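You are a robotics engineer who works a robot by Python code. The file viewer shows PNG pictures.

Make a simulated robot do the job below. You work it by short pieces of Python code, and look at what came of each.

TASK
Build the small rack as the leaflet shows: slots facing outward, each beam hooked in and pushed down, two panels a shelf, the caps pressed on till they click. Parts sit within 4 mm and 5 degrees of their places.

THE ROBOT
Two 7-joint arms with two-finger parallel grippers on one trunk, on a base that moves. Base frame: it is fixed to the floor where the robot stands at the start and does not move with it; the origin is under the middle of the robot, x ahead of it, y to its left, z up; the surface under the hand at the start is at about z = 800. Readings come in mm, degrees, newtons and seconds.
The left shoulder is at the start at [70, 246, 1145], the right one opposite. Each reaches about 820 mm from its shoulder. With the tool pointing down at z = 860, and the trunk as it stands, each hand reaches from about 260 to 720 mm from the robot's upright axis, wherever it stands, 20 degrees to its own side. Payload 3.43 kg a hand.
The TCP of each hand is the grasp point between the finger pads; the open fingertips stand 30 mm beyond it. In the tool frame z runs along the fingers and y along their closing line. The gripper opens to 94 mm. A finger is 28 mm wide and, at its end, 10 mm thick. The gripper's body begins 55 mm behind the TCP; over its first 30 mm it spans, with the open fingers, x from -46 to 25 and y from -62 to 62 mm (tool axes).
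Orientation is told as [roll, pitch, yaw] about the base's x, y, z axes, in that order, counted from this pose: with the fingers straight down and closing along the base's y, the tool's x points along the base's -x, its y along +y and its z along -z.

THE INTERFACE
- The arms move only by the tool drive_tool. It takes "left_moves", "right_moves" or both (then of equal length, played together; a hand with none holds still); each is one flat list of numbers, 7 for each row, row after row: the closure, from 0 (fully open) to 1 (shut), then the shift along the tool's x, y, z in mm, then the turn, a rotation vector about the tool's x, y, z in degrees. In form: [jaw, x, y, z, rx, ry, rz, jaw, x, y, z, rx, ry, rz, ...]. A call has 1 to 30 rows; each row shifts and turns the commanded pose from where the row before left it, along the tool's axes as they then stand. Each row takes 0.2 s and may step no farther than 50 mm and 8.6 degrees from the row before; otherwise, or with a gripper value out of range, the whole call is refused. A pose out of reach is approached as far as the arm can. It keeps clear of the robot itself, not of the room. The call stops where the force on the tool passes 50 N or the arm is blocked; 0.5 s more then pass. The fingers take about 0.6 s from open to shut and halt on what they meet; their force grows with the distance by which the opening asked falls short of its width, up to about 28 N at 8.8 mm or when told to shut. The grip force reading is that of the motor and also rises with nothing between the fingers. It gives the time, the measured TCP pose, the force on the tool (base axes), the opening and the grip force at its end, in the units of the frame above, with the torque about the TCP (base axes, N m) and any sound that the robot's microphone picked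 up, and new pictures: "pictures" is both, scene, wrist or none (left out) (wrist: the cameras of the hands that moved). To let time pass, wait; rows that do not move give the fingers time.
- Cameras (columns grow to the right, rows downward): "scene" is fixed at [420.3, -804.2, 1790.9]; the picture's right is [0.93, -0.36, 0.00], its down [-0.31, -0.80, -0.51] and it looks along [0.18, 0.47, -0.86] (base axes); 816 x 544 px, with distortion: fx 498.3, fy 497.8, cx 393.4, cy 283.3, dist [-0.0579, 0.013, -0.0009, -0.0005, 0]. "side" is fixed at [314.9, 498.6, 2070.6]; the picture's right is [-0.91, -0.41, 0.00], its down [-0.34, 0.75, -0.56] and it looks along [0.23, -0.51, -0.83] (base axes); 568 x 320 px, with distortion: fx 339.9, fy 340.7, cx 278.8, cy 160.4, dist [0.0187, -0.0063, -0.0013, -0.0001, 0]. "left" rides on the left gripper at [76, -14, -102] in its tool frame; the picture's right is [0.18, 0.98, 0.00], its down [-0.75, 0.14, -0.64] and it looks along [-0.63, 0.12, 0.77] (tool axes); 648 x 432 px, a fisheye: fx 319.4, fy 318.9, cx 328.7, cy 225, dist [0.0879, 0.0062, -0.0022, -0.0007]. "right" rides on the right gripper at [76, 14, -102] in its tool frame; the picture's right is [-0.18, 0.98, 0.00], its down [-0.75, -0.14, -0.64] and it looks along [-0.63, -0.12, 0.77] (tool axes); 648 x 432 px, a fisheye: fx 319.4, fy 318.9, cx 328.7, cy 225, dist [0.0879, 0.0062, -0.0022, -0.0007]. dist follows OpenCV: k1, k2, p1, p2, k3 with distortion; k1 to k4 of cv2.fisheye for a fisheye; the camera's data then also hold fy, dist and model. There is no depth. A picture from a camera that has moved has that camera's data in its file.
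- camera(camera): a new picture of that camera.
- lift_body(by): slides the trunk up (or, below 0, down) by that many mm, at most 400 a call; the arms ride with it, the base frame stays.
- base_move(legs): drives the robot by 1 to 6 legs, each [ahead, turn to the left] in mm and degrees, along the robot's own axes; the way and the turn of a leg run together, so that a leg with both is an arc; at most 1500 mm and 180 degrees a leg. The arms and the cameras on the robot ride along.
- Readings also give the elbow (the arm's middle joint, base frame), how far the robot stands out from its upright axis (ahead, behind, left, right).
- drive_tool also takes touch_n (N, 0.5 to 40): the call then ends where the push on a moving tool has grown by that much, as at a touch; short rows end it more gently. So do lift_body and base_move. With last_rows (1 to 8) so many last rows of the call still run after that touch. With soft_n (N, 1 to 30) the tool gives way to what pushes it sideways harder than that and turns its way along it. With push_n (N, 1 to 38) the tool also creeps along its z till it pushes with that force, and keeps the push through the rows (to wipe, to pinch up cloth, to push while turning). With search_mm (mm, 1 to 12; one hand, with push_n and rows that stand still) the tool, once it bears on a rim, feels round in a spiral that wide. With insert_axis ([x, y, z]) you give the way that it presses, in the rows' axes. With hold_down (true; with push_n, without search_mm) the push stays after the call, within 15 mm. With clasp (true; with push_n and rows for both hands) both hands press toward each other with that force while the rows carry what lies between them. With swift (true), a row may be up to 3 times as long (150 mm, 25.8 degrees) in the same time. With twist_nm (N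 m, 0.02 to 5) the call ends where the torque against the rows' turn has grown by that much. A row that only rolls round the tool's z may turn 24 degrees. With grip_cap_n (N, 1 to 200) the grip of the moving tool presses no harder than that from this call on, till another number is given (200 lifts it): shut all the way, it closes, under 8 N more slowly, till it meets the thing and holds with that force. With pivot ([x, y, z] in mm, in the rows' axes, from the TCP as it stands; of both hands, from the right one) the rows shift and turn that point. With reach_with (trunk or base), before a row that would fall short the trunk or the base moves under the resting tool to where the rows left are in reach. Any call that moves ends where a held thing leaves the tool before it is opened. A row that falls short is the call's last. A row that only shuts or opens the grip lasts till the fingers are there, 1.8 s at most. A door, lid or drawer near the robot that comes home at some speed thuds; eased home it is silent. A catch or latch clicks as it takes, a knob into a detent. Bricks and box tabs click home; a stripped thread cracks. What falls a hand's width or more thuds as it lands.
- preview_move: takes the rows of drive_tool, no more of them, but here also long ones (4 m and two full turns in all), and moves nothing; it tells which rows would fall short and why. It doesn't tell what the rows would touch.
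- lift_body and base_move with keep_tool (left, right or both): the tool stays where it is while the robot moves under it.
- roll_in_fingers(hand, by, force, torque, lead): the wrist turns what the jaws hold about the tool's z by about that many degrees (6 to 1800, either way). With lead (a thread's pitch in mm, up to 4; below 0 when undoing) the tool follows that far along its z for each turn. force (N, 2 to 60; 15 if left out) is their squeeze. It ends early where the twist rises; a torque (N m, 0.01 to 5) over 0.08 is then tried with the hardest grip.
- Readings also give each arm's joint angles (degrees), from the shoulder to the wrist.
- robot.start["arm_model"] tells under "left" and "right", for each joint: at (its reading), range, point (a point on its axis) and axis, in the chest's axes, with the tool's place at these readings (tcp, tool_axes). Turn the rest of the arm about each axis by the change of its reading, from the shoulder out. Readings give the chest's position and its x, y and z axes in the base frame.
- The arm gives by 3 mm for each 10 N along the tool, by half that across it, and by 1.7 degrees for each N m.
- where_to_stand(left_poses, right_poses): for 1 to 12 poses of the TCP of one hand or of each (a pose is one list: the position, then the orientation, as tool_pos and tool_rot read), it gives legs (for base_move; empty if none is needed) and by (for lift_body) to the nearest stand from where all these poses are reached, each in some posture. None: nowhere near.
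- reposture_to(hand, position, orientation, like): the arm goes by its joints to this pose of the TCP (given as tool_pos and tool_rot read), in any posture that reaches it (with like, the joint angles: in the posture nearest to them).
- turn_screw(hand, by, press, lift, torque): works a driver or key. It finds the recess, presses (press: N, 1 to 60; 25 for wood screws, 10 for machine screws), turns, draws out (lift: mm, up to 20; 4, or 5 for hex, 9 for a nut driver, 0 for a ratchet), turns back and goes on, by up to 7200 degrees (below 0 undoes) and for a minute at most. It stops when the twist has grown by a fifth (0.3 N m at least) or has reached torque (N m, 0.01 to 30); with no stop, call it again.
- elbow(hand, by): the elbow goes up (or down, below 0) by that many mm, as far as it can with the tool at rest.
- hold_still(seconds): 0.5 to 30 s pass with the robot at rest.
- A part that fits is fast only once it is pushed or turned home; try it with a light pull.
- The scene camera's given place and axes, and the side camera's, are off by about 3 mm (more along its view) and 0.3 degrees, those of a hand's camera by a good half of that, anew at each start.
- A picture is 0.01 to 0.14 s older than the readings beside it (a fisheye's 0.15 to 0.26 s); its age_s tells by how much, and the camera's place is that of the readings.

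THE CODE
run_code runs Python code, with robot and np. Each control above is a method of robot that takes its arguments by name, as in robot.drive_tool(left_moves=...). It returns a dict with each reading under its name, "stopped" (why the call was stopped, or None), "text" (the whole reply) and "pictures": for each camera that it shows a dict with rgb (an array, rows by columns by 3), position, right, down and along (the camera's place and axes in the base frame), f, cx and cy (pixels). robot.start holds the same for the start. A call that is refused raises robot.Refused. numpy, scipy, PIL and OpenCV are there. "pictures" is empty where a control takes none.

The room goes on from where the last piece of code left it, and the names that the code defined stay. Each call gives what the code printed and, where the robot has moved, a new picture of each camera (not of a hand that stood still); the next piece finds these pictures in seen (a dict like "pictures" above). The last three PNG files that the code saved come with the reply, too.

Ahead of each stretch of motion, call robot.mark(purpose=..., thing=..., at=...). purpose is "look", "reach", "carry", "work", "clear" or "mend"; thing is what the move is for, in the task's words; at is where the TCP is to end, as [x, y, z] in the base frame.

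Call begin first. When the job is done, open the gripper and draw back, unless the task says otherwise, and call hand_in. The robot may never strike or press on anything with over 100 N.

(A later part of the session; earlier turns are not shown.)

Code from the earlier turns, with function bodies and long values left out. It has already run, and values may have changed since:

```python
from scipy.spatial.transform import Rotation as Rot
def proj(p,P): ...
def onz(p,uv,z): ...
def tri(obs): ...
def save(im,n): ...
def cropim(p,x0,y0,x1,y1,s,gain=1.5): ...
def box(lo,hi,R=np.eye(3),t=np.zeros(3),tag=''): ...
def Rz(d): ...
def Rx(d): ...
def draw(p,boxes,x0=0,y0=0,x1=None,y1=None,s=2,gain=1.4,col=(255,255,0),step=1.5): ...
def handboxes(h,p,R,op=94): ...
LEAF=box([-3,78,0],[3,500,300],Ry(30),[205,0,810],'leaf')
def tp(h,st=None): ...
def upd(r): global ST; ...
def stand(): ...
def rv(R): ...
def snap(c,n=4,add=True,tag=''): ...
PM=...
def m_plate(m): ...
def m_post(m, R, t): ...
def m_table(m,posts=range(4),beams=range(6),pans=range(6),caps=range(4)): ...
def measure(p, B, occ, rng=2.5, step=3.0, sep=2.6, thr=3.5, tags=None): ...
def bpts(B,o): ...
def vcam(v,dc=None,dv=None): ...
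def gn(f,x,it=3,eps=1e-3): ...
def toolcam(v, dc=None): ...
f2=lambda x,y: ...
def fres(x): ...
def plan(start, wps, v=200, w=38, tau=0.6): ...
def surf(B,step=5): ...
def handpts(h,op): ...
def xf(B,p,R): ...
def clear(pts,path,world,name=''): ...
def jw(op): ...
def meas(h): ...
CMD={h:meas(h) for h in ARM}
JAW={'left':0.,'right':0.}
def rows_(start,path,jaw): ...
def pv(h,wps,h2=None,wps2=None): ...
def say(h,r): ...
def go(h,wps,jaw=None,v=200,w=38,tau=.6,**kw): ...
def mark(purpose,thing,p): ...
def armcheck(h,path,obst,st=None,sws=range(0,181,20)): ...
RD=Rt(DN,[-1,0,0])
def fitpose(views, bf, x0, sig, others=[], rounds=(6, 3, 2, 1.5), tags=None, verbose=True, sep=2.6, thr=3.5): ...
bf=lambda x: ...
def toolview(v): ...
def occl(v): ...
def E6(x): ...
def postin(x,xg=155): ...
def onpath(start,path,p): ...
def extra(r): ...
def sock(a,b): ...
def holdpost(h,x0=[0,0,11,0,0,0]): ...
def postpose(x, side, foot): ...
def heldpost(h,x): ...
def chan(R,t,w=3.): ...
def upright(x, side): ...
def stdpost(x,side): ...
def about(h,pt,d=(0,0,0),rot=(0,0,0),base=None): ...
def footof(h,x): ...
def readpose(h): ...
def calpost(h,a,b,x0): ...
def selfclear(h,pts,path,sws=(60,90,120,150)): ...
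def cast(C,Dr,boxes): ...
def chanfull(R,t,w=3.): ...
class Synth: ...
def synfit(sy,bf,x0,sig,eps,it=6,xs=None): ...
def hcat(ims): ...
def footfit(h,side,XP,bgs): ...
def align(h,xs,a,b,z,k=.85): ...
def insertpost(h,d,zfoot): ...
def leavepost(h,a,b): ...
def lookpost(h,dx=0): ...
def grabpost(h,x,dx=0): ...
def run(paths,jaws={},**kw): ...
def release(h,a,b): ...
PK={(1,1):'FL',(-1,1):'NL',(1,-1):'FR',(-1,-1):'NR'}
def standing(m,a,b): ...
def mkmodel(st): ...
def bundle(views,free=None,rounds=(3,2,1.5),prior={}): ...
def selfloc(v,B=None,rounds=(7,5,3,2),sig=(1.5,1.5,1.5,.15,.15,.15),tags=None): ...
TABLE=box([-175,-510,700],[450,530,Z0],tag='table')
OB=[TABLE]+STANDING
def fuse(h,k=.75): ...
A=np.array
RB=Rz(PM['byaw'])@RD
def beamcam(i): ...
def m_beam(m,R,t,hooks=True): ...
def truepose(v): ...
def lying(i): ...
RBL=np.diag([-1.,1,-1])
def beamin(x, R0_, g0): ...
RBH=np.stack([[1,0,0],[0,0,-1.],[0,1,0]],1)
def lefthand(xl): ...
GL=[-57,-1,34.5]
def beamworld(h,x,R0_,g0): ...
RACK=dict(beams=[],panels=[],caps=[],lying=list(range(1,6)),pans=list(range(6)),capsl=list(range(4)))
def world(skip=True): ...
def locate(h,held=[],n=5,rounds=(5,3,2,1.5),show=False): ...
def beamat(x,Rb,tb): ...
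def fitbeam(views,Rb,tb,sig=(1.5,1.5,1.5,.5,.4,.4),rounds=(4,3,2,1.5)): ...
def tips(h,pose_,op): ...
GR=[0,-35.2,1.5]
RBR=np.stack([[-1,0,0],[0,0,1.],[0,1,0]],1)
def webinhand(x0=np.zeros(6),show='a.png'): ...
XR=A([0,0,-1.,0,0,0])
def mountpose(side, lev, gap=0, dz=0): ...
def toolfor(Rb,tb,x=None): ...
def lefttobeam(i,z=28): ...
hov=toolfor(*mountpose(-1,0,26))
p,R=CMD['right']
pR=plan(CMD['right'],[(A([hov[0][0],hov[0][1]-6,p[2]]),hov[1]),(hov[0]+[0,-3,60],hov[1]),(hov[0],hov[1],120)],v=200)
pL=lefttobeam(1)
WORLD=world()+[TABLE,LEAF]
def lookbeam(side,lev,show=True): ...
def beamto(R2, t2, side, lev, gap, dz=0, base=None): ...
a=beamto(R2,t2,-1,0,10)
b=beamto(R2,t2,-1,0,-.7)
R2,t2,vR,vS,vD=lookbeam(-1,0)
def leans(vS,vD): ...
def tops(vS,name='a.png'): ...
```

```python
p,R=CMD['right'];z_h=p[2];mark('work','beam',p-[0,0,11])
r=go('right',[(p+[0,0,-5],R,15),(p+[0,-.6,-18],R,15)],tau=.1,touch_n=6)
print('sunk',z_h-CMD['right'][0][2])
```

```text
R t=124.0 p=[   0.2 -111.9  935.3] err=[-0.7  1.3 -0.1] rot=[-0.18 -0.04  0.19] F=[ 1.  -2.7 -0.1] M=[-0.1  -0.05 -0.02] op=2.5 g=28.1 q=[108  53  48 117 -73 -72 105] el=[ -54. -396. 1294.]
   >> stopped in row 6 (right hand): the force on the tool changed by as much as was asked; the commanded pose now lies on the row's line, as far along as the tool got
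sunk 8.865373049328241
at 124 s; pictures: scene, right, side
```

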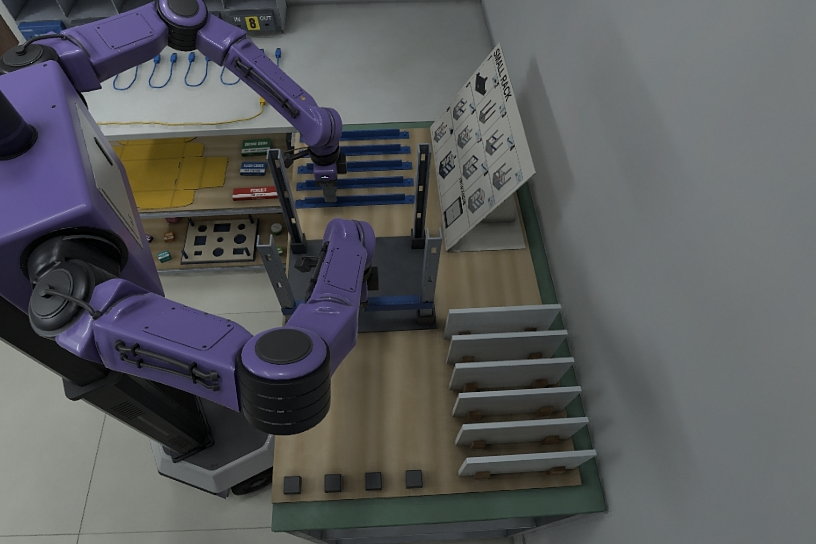

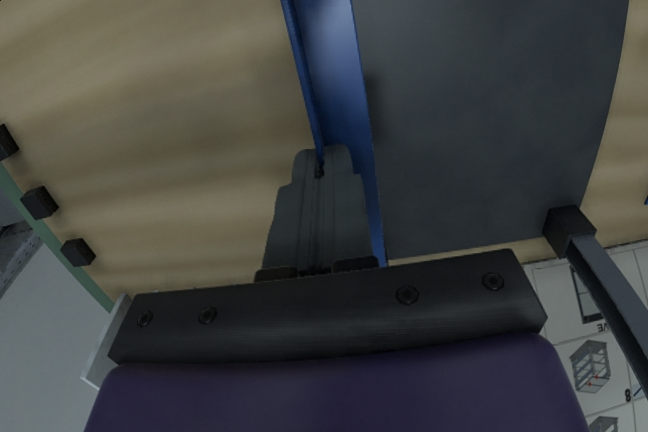

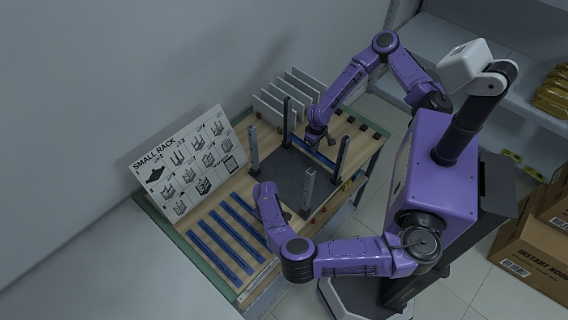

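```python
p,R=CMD['right'];q=p+[0,-1.4,0]
r=run({'right':[(q,R)]*6},push_n=15)
print(r['text'].split('\n')[-3:])
```

```text
R t=125.3 p=[  -1.  -113.3  936.5] err=[0. 0. 0.] rot=[0. 0. 0.] F=[-1.  -5.1 15.2] M=[-0.16  0.11  0.01] op=2.5 g=27.7 q=[108  53  48 116 -73 -71 104] el=[ -56. -397. 1291.]
   >> left_mean force: [-0.1, -0.04, -0.04]
   >> right_mean force: [-2.1, -4.26, 13.81]
['stands out: [571.0, 272.0, 431.0, 543.0]', 'chest position: [75.2, -162.4, 1253.3]', 'chest axes: [[0.9948, 0.1021, 0.0017], [-0.1021, 0.9948, 0.0], [-0.0017, -0.0002, 1.0]]']
at 125 s; pictures: scene, side
```

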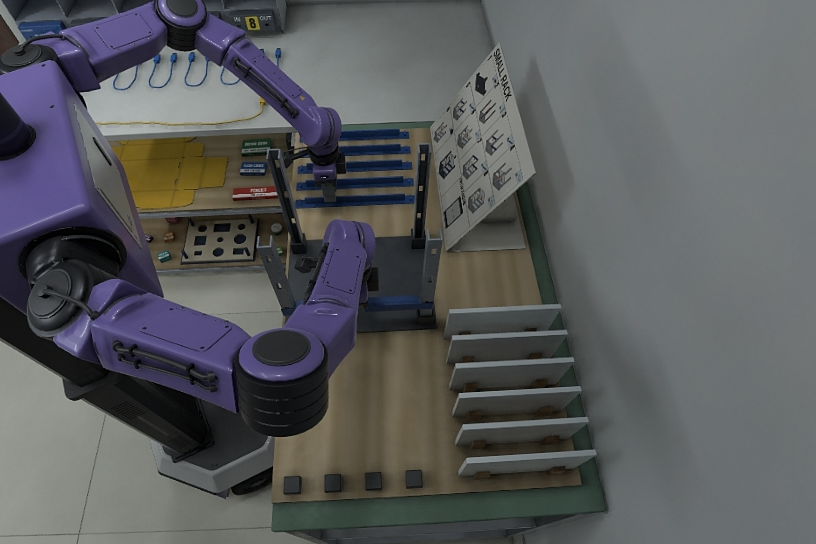

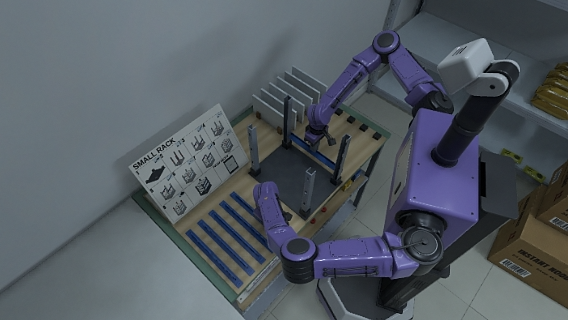

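```python
p,R=CMD['right']
r=run({'right':[(p+[0,0,3],R),(p+[0,0,5],R),(p+[0,0,5],R),(p+[0,0,5],R)]})
```

```text
R t=126.2 p=[  -0.9 -112.8  936.7] err=[ 0.   0.5 -4.8] rot=[-0.  -0.  -0.1] F=[ 0.7 -3.   2.5] M=[-0.15 -0.02 -0.05] op=2.5 g=28.1 q=[108  53  48 117 -73 -71 105] el=[ -57. -397. 1292.]
   >> left_mean force: [0.16, -0.02, 0.25]
   >> right_mean force: [-0.88, -2.81, 3.64]
at 126 s; pictures: scene, side
```

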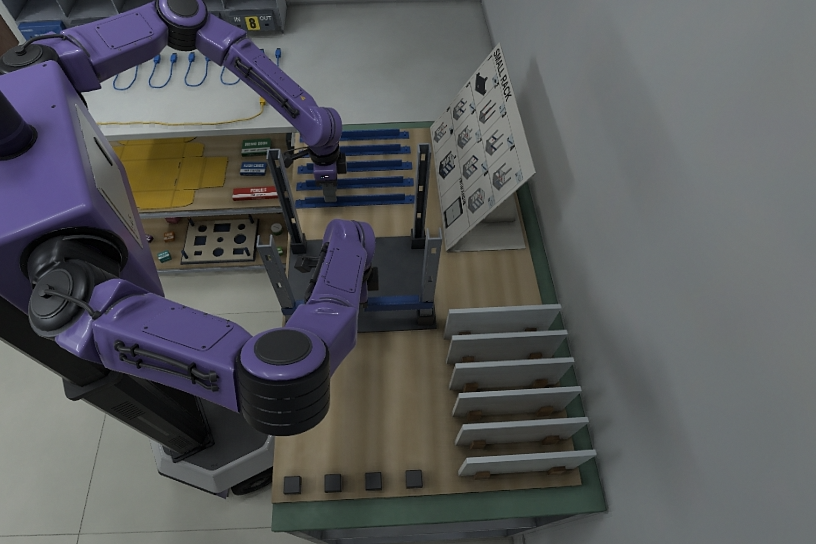

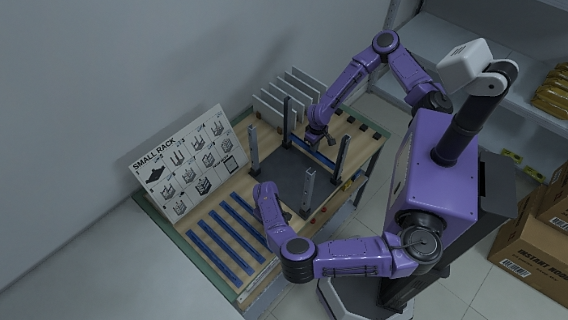

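```python
p,R=CMD['right']
r=run({'right':[(p+[0,-2,1],R),(p+[0,-4,1.2],R),(p+[0,-4,1.2],R),(p+[0,-4,1.2],R)]})
c0=CMD['right'];R2,t2,vR,vS,vD=lookbeam(-1,0);CMD['right']=c0;tops(vS)
```

```text
R t=127.1 p=[   0.2 -115.5  936.3] err=[ 1.1  1.9 -6.4] rot=[0.3 0.1 0.1] F=[-0.3  1.3 -0.4] M=[ 0.03  0.02 -0.01] op=2.5 g=27.7 q=[108  54  47 117 -74 -71 104] el=[ -60. -404. 1291.]
   >> left_mean force: [0.01, 0.04, 0.08]
   >> right_mean force: [0.25, 0.52, -0.13]
locate right [  -0.63 -115.35  935.56] vs read [-0.23 -0.27 -1.72] [ 0.02  0.07 -0.19] sg [0.46 0.24 0.13]
kin  off [ -0.68  -1.55 -10.37] [ 0.29  0.05 -0.  ]
fit [ 0.    0.02 -0.06  0.01  0.02 -0.01] +- [1.5  0.52 0.95 0.3  0.28 0.18] n [52, 0] med 0.05
seen off [ -0.68  -1.53 -10.42] [ 0.3   0.07 -0.01]
at 127 s; pictures: scene, side, b.png, c.png, a.png
```

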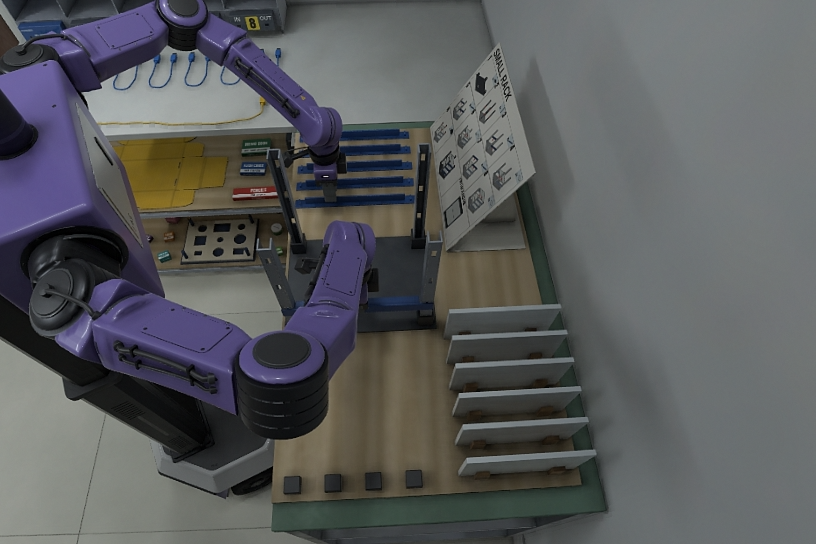

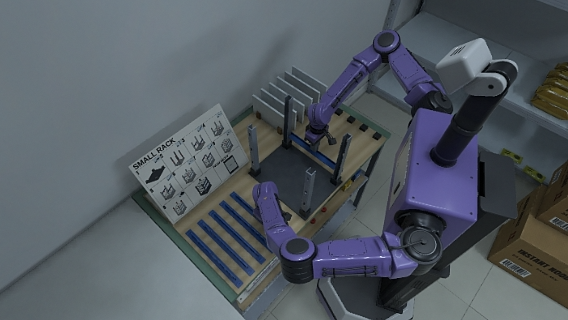

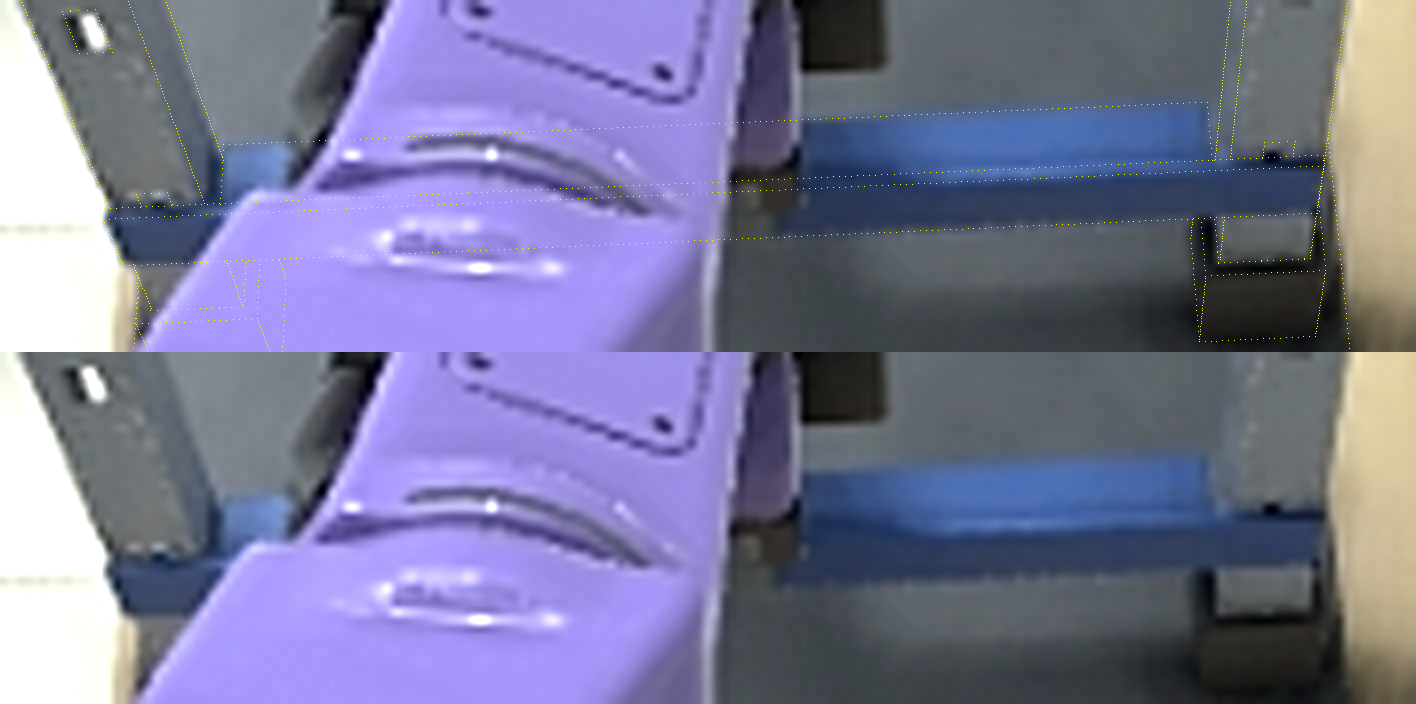

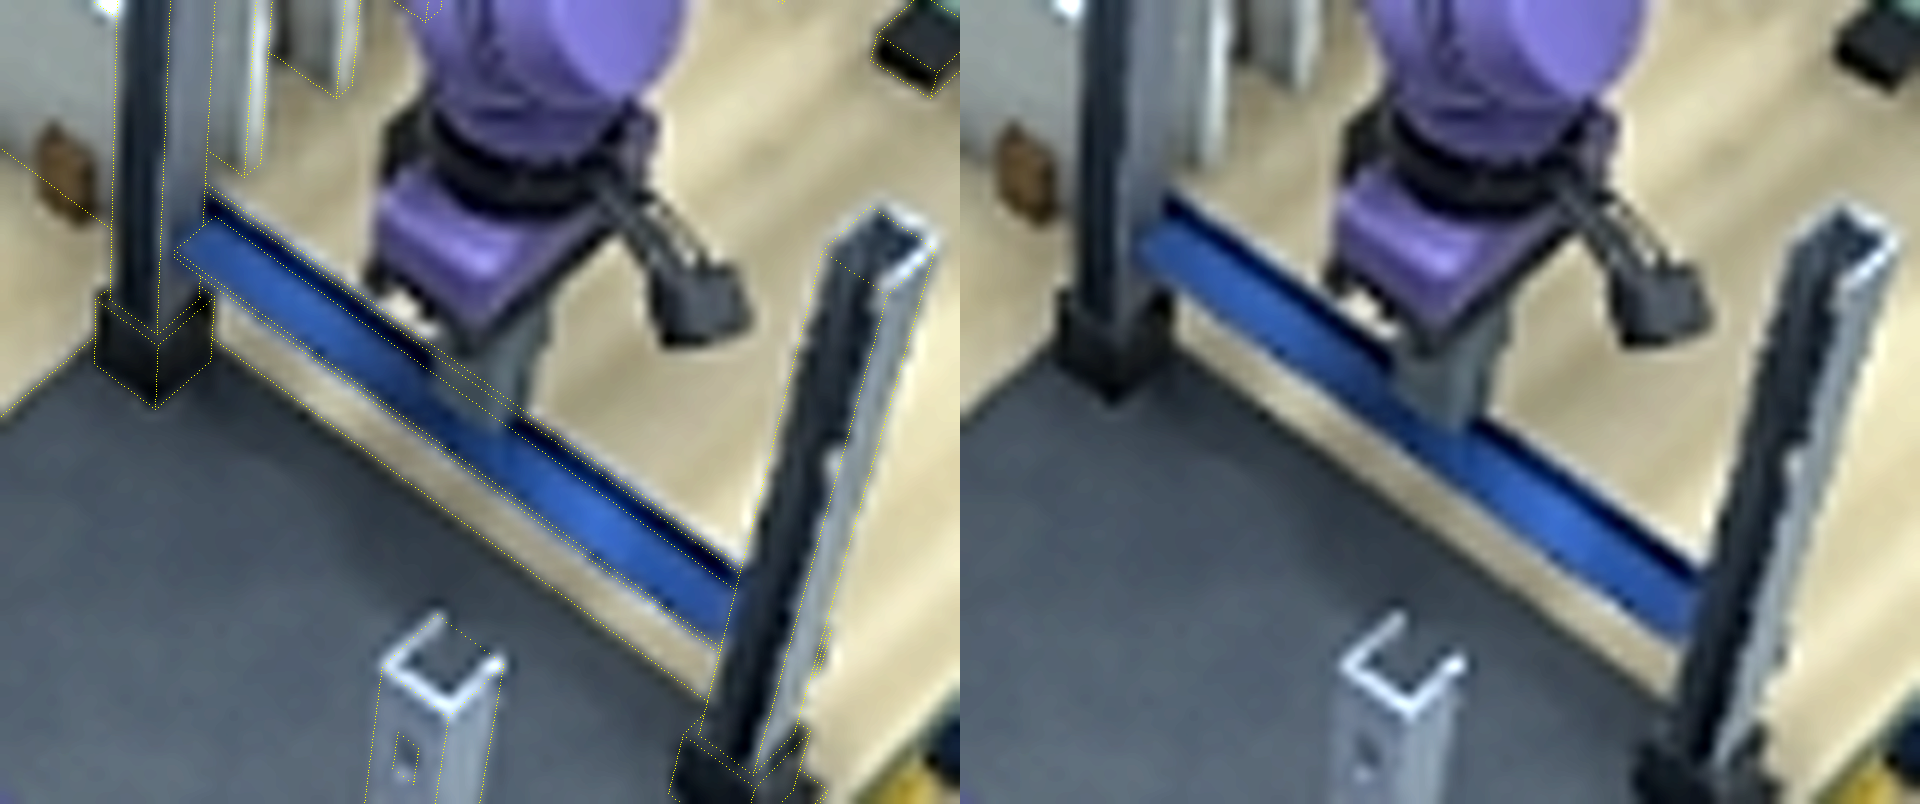

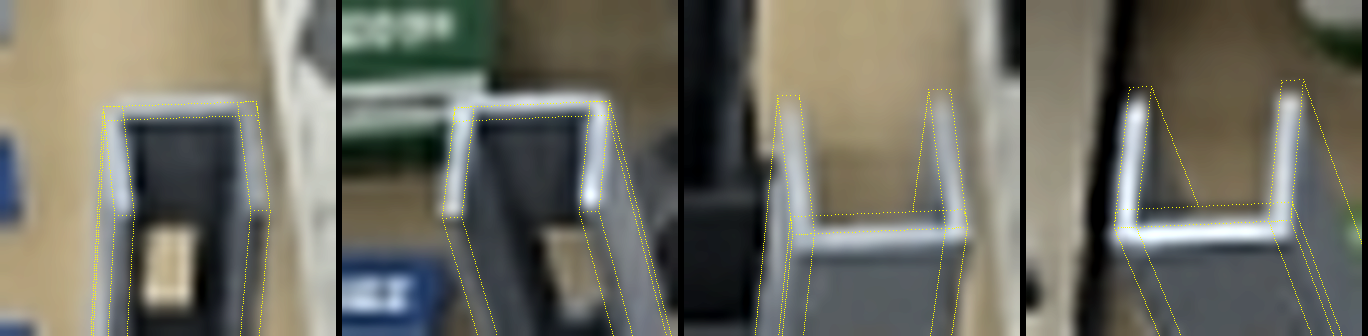

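```python
CMD['right']=vR['true'];SEAT=-10.5
def letbeam(side,lev,dy=0):
    p,R=CMD['right'];mark('clear','beam',p+[0,0,60]);q=(p+[0,dy,0],R)
    run({'right':[q,q]},{'right':[1. if dy else jw(20),jw(20)]})
    RACK['beams'].append([dict(b,tag='m'+b['tag'],skip=b['tag'] in('hook','stem')) for b in m_beam(PM,*mountpose(side,lev,.3,SEAT))])
def seebeam(i):
    CMD['left']=readpose('left');RACK['lying']=[k for k in RACK['lying'] if k!=i];t,Rb=lying(i)
    v=locate('left',m_beam(PM,Rb,t));CMD['left']=v['true']
    x=fitpose([v],lambda x:m_beam(PM,*beamat(x,Rb,t)),np.zeros(6),[2,3,.1,.05,.05,.7],world(),rounds=(6,4,2.5,1.5),tags=('web','ledge'))
    R2,t2=beamat(x,Rb,t);save(draw(vcam(v),m_beam(PM,R2,t2)+world(),200,0,560,290,3,2.2),'a.png')
    return x,R2,t2
WAIT=A([-6,33,1258.])
def righttowait(Rw=RD,via=None):
    p,R=CMD['right'];w=[(p+[0,0,25],R,100),(A([p[0],p[1],max(p[2]+40,1190)]),R if via is None else via),(WAIT,Rw)]
    return plan(CMD['right'],w,v=220,w=42)
letbeam(-1,0,1.2)
x,R2,t2=seebeam(1)
pR=righttowait();clear(handpts('right',20),pR,world()+[TABLE,LEAF]);pv('right',pR)
```

```text
R t=127.8 p=[   0.1 -114.6  936.8] err=[ 0.7 -0.4  1.2] rot=[ 0.01 -0.05  0.19] F=[-0.2 -0.2 -0.4] M=[0.01 0.   0.  ] op=20.3 g=0.1 q=[108  54  47 117 -73 -71 104] el=[ -57. -399. 1294.]
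locate left [-64.51 238.45 870.53] vs read [-0.01 -0.35 -0.45] [-0.06  0.11  0.  ] sg [0.12 0.11 0.06]
fit [-0.01  0.24 -0.03 -0.04 -0.01 -0.03] +- [2.   0.09 0.1  0.05 0.05 0.06] n [361] med 0.09
clear  14 {'standing': (20.8, 3, [107.0, 6.0, -114.0]), 'mweb': (8.4, 0, [-14.0, 10.0, 25.0]), 'mledge': (4.5, 0, [-14.0, 10.0, 30.0])}
preview right every row is in reach
at 128 s; pictures: scene, right, side, a.png
```

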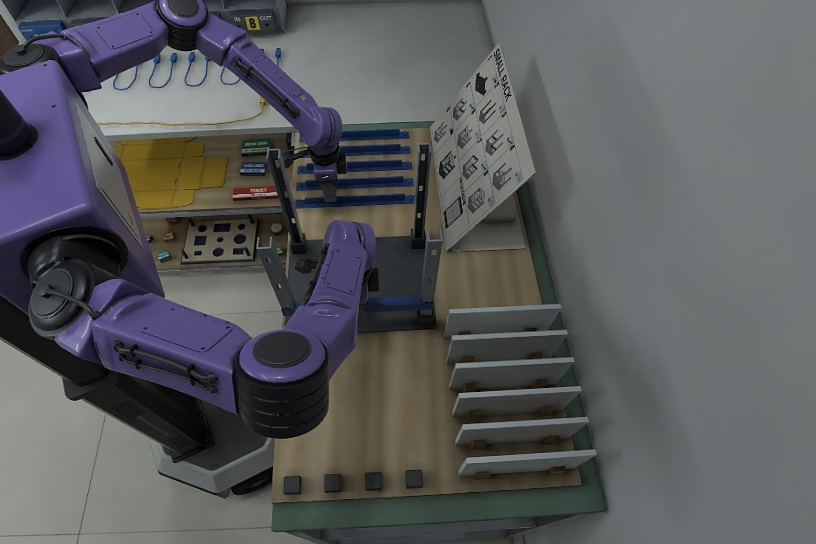

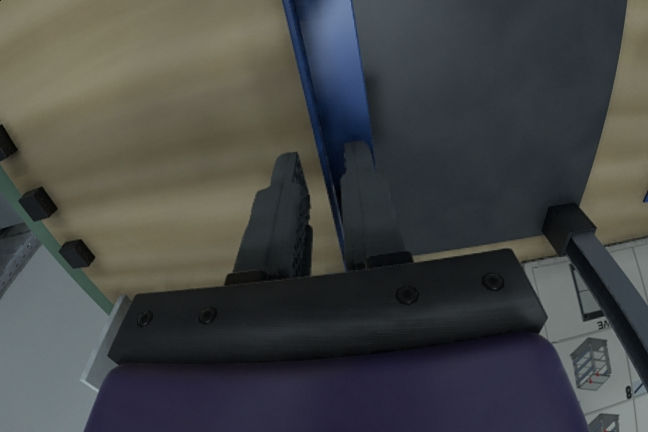

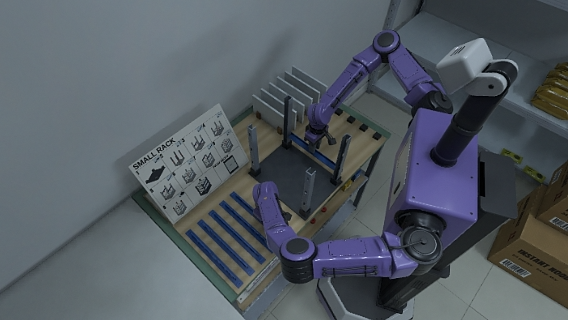

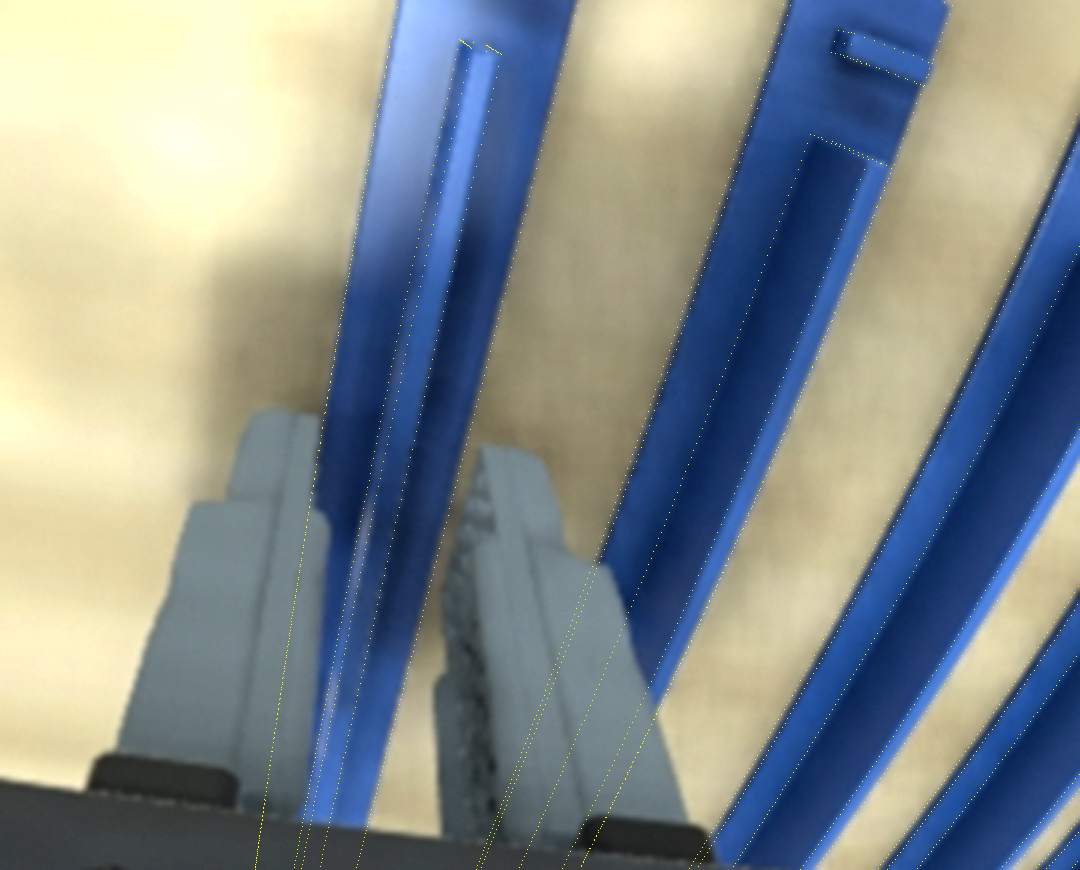

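```python
import inspect
out=[]
for f in [plan,run,go,jw,mark,pv,upd,fuse,lefthand,webinhand,mountpose,toolfor,lookbeam,beamto,tops,letbeam,seebeam,lefttobeam,righttowait,fitbeam,beamin,beamworld,beamat,locate,world,armcheck,clear,handpts,draw,snap,fitpose,vcam,toolview,stand,selfclear,synfit,say,extra,readpose,tp,about,box,xf,surf,cropim,save,hcat,proj,onz,tri,m_beam,lying,standing,sock]:
    try:
        out.append(inspect.getsource(f))
    except Exception as e:
        out.append(f.__name__+str(inspect.signature(f))+' names:'+','.join(f.__code__.co_names[:40]))
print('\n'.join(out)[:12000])
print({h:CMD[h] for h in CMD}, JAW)
```

```text
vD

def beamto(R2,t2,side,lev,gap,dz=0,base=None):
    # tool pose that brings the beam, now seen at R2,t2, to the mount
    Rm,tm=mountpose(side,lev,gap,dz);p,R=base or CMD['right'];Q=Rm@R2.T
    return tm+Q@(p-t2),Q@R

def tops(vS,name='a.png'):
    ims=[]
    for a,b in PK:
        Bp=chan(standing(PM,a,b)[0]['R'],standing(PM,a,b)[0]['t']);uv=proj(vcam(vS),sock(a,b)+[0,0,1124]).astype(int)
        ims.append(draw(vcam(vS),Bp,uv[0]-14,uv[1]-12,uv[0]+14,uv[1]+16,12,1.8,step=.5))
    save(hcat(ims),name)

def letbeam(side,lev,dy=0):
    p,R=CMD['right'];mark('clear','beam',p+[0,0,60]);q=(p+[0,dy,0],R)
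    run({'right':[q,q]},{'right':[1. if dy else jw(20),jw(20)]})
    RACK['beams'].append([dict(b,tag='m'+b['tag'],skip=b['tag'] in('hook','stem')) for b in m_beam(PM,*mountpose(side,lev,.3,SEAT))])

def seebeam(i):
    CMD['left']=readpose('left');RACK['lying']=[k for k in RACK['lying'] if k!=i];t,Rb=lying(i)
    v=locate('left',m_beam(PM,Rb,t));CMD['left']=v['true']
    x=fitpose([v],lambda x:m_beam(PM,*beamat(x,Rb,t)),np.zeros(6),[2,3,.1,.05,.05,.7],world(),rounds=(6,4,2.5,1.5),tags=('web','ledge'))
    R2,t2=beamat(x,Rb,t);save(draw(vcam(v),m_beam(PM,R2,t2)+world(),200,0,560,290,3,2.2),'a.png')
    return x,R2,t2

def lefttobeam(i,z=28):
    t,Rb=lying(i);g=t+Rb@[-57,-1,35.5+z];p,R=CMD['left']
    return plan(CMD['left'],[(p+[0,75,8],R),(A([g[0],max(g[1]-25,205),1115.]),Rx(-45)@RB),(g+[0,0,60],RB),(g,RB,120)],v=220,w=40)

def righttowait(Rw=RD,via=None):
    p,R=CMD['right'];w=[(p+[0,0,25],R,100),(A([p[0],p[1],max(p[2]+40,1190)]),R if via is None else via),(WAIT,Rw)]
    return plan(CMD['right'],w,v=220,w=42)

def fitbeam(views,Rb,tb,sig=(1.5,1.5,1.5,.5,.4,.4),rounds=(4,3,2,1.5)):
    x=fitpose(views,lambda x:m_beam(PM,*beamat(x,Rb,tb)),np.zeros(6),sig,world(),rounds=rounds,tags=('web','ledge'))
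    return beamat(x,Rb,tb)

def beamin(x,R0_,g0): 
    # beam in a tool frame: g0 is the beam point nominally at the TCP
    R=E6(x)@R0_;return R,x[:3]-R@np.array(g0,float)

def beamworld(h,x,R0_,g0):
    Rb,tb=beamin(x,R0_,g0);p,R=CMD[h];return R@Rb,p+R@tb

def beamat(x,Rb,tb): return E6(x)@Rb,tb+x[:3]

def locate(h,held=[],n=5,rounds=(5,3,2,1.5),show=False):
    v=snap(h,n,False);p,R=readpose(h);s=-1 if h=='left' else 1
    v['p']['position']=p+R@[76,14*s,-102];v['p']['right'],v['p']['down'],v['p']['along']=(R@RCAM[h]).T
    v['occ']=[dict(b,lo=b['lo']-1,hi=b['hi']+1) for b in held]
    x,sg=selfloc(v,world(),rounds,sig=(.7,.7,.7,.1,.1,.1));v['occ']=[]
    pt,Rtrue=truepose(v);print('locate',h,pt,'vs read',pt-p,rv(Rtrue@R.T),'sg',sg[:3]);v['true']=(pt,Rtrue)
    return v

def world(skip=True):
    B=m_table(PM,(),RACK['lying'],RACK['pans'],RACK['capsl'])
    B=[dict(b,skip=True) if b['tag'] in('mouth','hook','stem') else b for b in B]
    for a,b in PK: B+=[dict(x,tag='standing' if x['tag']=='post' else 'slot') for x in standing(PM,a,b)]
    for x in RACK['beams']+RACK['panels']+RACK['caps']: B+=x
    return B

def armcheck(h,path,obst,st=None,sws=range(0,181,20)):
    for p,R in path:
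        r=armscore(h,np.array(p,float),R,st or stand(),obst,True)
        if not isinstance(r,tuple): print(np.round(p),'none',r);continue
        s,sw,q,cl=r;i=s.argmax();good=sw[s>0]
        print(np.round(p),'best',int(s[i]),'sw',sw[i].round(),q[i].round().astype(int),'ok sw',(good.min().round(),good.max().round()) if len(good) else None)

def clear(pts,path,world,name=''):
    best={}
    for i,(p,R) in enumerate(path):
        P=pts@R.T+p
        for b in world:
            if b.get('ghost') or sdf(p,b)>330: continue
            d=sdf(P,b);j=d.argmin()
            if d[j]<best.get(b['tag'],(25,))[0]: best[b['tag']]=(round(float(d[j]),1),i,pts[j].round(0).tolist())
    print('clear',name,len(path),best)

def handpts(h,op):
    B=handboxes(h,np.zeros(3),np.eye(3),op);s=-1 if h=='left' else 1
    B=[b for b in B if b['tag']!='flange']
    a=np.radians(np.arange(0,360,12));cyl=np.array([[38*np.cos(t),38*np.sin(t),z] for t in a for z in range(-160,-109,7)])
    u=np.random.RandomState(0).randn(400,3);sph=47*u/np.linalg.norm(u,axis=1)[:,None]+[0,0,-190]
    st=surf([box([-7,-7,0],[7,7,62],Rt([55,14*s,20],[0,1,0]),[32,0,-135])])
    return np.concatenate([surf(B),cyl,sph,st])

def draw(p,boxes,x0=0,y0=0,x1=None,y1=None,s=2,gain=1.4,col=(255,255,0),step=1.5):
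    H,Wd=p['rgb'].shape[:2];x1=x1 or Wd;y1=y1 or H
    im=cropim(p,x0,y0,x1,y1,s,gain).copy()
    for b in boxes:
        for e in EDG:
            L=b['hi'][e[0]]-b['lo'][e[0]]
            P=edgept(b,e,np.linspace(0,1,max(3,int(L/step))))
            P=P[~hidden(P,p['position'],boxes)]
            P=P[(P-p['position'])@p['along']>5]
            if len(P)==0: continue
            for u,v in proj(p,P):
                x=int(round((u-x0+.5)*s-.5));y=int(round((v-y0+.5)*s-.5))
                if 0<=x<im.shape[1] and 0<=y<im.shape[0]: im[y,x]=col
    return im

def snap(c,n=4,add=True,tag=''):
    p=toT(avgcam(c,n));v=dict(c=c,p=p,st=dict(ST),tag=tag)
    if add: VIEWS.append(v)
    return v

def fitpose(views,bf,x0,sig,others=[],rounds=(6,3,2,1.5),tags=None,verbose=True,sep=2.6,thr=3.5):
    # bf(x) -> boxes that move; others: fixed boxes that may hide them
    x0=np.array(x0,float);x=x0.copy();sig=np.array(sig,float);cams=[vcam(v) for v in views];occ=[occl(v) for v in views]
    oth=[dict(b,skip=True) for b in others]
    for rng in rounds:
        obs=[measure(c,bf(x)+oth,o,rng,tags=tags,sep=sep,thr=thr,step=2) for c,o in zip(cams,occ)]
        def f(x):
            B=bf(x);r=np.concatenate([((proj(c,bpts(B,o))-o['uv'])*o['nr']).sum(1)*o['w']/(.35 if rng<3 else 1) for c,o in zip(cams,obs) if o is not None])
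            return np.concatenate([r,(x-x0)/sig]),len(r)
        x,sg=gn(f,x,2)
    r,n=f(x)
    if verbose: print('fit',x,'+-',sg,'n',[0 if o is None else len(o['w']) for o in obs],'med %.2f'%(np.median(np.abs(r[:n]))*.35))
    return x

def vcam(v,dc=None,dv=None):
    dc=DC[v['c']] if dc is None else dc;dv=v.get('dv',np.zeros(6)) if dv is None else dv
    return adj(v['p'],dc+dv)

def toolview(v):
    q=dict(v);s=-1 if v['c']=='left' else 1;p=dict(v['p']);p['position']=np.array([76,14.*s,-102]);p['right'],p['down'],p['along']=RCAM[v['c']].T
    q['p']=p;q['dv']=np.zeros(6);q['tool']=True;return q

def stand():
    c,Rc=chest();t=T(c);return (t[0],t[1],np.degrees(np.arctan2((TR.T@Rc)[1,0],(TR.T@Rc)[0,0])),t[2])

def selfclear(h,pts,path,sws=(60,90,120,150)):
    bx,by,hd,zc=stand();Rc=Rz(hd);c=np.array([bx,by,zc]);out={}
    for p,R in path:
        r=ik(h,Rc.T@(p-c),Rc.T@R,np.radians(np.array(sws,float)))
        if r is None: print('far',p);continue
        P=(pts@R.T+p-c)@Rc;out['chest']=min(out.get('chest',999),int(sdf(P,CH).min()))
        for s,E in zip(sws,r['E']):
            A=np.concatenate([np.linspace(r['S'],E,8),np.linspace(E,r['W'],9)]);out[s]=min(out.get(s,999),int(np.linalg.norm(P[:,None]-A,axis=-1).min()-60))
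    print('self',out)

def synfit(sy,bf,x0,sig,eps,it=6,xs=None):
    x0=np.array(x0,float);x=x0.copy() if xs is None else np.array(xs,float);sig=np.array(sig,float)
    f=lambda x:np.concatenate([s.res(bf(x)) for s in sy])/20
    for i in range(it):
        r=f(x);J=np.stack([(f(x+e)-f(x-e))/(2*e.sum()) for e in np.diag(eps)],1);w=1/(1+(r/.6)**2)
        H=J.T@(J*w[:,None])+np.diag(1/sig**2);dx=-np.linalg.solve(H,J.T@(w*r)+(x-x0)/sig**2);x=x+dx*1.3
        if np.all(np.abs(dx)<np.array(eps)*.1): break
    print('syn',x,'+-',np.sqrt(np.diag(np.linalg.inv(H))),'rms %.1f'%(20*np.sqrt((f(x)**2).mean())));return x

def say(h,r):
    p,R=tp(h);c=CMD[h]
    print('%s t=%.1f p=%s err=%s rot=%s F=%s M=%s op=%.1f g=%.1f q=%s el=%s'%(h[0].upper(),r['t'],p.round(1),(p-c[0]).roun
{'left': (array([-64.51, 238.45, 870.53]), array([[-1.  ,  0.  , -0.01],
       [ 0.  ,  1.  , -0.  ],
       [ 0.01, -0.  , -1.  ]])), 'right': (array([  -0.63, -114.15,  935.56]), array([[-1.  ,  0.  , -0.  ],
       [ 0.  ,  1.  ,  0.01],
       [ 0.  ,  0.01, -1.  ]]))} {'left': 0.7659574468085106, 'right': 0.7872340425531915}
at 128 s; pictures: none, as the robot has not moved
```

```python
g=t2+R2@[-57,-1,35.7];print(g,rv(RB@CMD['left'][1].T),len(pR),pR[-1][0])
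pL=plan(CMD['left'],[(g,RB)],v=60,w=20,tau=.4)
jl=[JAW['left']]*(len(pL)+1)+[1.]
mark('reach','beam',g)
r=run({'right':pR,'left':pL},{'left':jl,'right':jw(20)})
print(readpose('left')[0],readpose('right')[0])
```

```text
[-63.59 239.45 844.62] [ 0.27 -0.32  0.01] 14 [  -6.   33. 1258.]
R t=131.5 p=[  -8.7   34.7 1258.6] err=[-2.7  1.7  0.6] rot=[-0.2 -0.2 -0. ] F=[-0.3 -0.1  0.4] M=[ 0.02 -0.03  0.05] op=20.3 g=0.0 q=[ 137   26   63   91  -16 -106  112] el=[ -97. -291. 1441.]
L t=131.5 p=[-62.2 238.8 843.9] err=[ 1.4 -0.6 -0.7] rot=[ 0.3  -0.1   0.09] F=[ 0.2  0.4 -0.2] M=[0.01 0.   0.02] op=3.2 g=28.4 q=[ 84  24  61  81 -72 -68  52] el=[-317.  370. 1210.]
[-63.19 238.76 844.68] [  -8.46   34.65 1258.57]
at 131 s; pictures: scene, right, left, side
```

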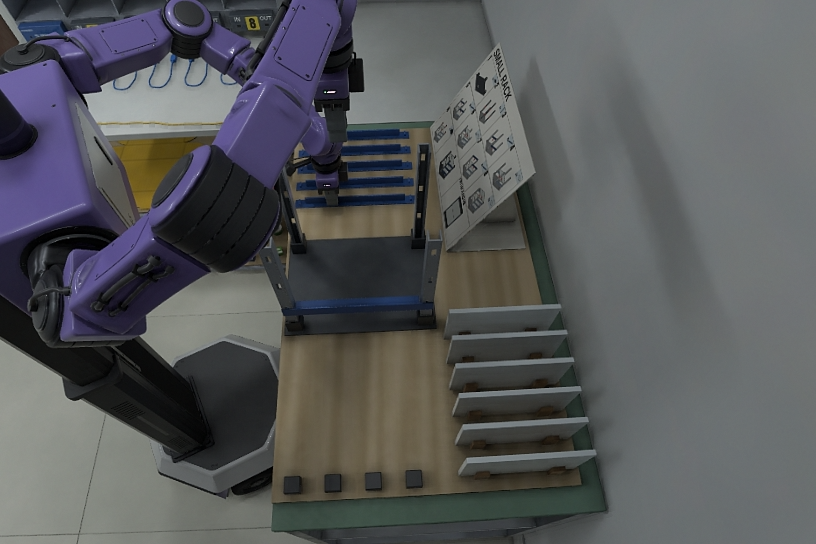

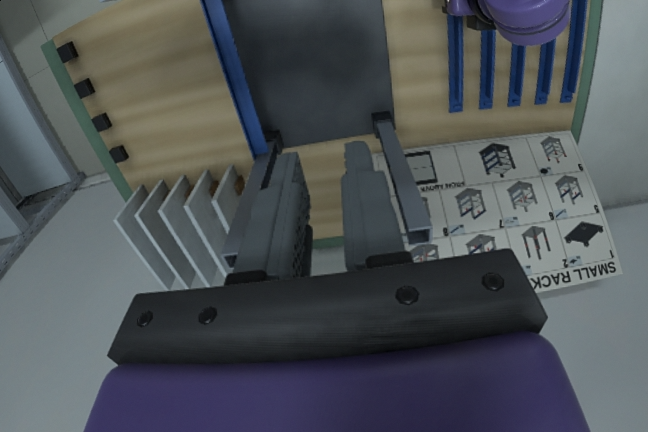

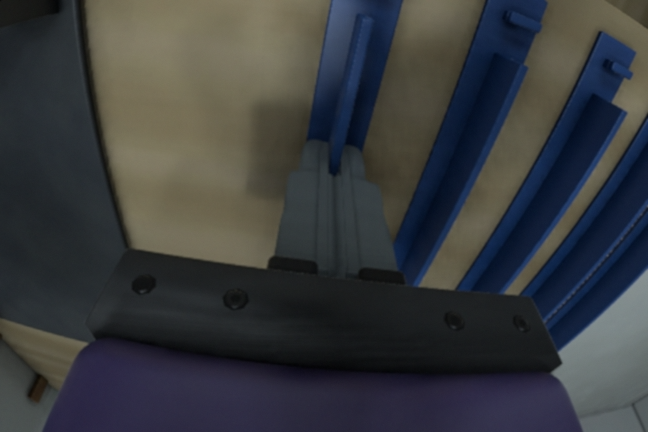

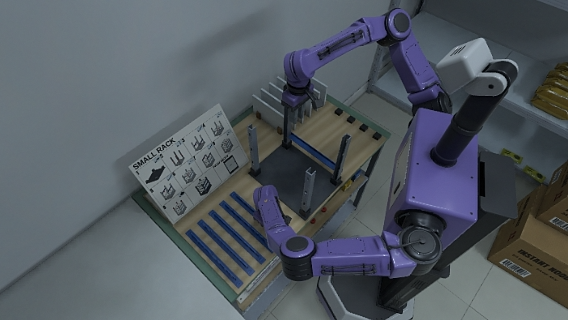

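```python
def carryleft(XL):
    p,R=CMD['left'];hp,hR=lefthand(XL)
    path=plan(CMD['left'],[(p+[0,0,70],R,140),(A([p[0],min(205+0.25*(p[1]-240),260),1120.]),Rx(-45)@R),(hp+[0,70,8],Rx(-80)@R),(hp,hR,120)],v=220,w=40)
    Rb,tb=beamin(XL,RBL,GL);pts=surf(m_beam(PM,Rb,tb))
    clear(pts,path[2:],world(),'beam');clear(handpts('left',4),path[2:],world()+handboxes('right',*CMD['right'],20),'hand')
    clear(pts,path,handboxes('right',*CMD['right'],20),'beam-right')
    return path,hp,hR
CMD['left']=readpose('left');CMD['right']=readpose('right')
XL=A([.3,0,1.2,0,0,0])
path,hp,hR=carryleft(XL);print(hp);pv('left',path[:30])
```

```text
clear beam 17 {'standing': (21.1, 10, [85.0, 14.0, 36.0])}
clear hand 17 {}
clear beam-right 19 {}
[ -62.7   65.7 1173. ]
preview left every row is in reach
at 131 s; pictures: scene, side
```

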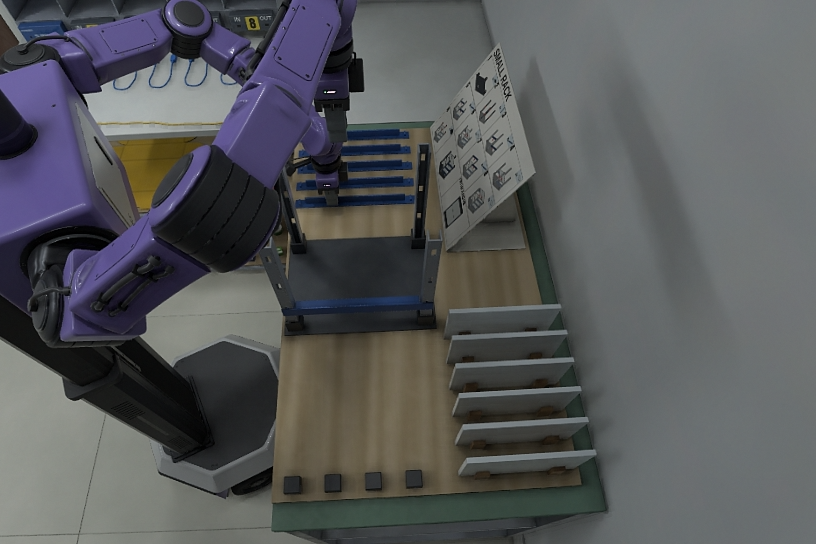

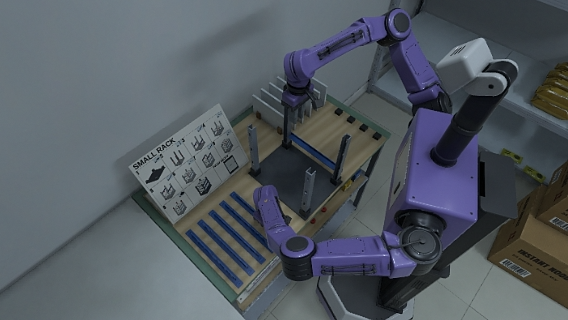

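```python
mark('carry','beam',hp)
r=run({'left':path})
def seehand(XL):
    CMD['left']=readpose('left');Rb,tb=beamworld('left',XL,RBL,GL);print('kin',tb,rv(Rb@RBH.T))
    vR=locate('right',m_beam(PM,Rb,tb));CMD['right']=vR['true']
    R2,t2=fitbeam([vR],Rb,tb,sig=(.3,3,.5,.5,.4,.4));print('right cam',t2,rv(R2@RBH.T))
    vS=snap('scene',5,False);vD=snap('side',5,False)
    R3,t3=fitbeam([vS,vD],Rb,tb);print('fixed cams',t3,rv(R3@RBH.T))
    save(draw(vcam(vR),m_beam(PM,R2,t2)+world(),s=2.2,gain=2),'a.png')
    return Rb,tb,R2,t2,R3,t3,vR
Rb,tb,R2,t2,R3,t3,vR=seehand(XL)
```

```text
L t=135.7 p=[ -62.1   66.8 1174.4] err=[0.6 1.1 1.4] rot=[-0.2  0.2 -0.2] F=[ 0.3  0.8 -1.3] M=[0.03 0.08 0.  ] op=3.2 g=27.8 q=[ 73  36  98  92   6 -70  18] el=[-362.  404. 1189.]
kin [  -5.92   31.35 1174.31] [-0.23  0.17 -0.22]
locate right [  -8.14   33.75 1258.06] vs read [-0.26 -0.98 -0.39] [-0.05  0.01 -0.09] sg [0.36 0.33 0.31]
fit [-0.    0.6  -0.29 -0.42 -0.11 -0.23] +- [0.3  0.09 0.46 0.42 0.4  0.12] n [125] med 0.06
right cam [  -5.92   31.95 1174.02] [-0.64  0.06 -0.45]
fit [ 0.15 -0.68 -0.52 -0.09  0.15 -0.15] +- [0.35 0.92 0.94 0.5  0.31 0.3 ] n [66, 2] med 0.06
fixed cams [  -5.78   30.67 1173.79] [-0.32  0.32 -0.37]
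at 136 s; pictures: scene, left, side, a.png
```

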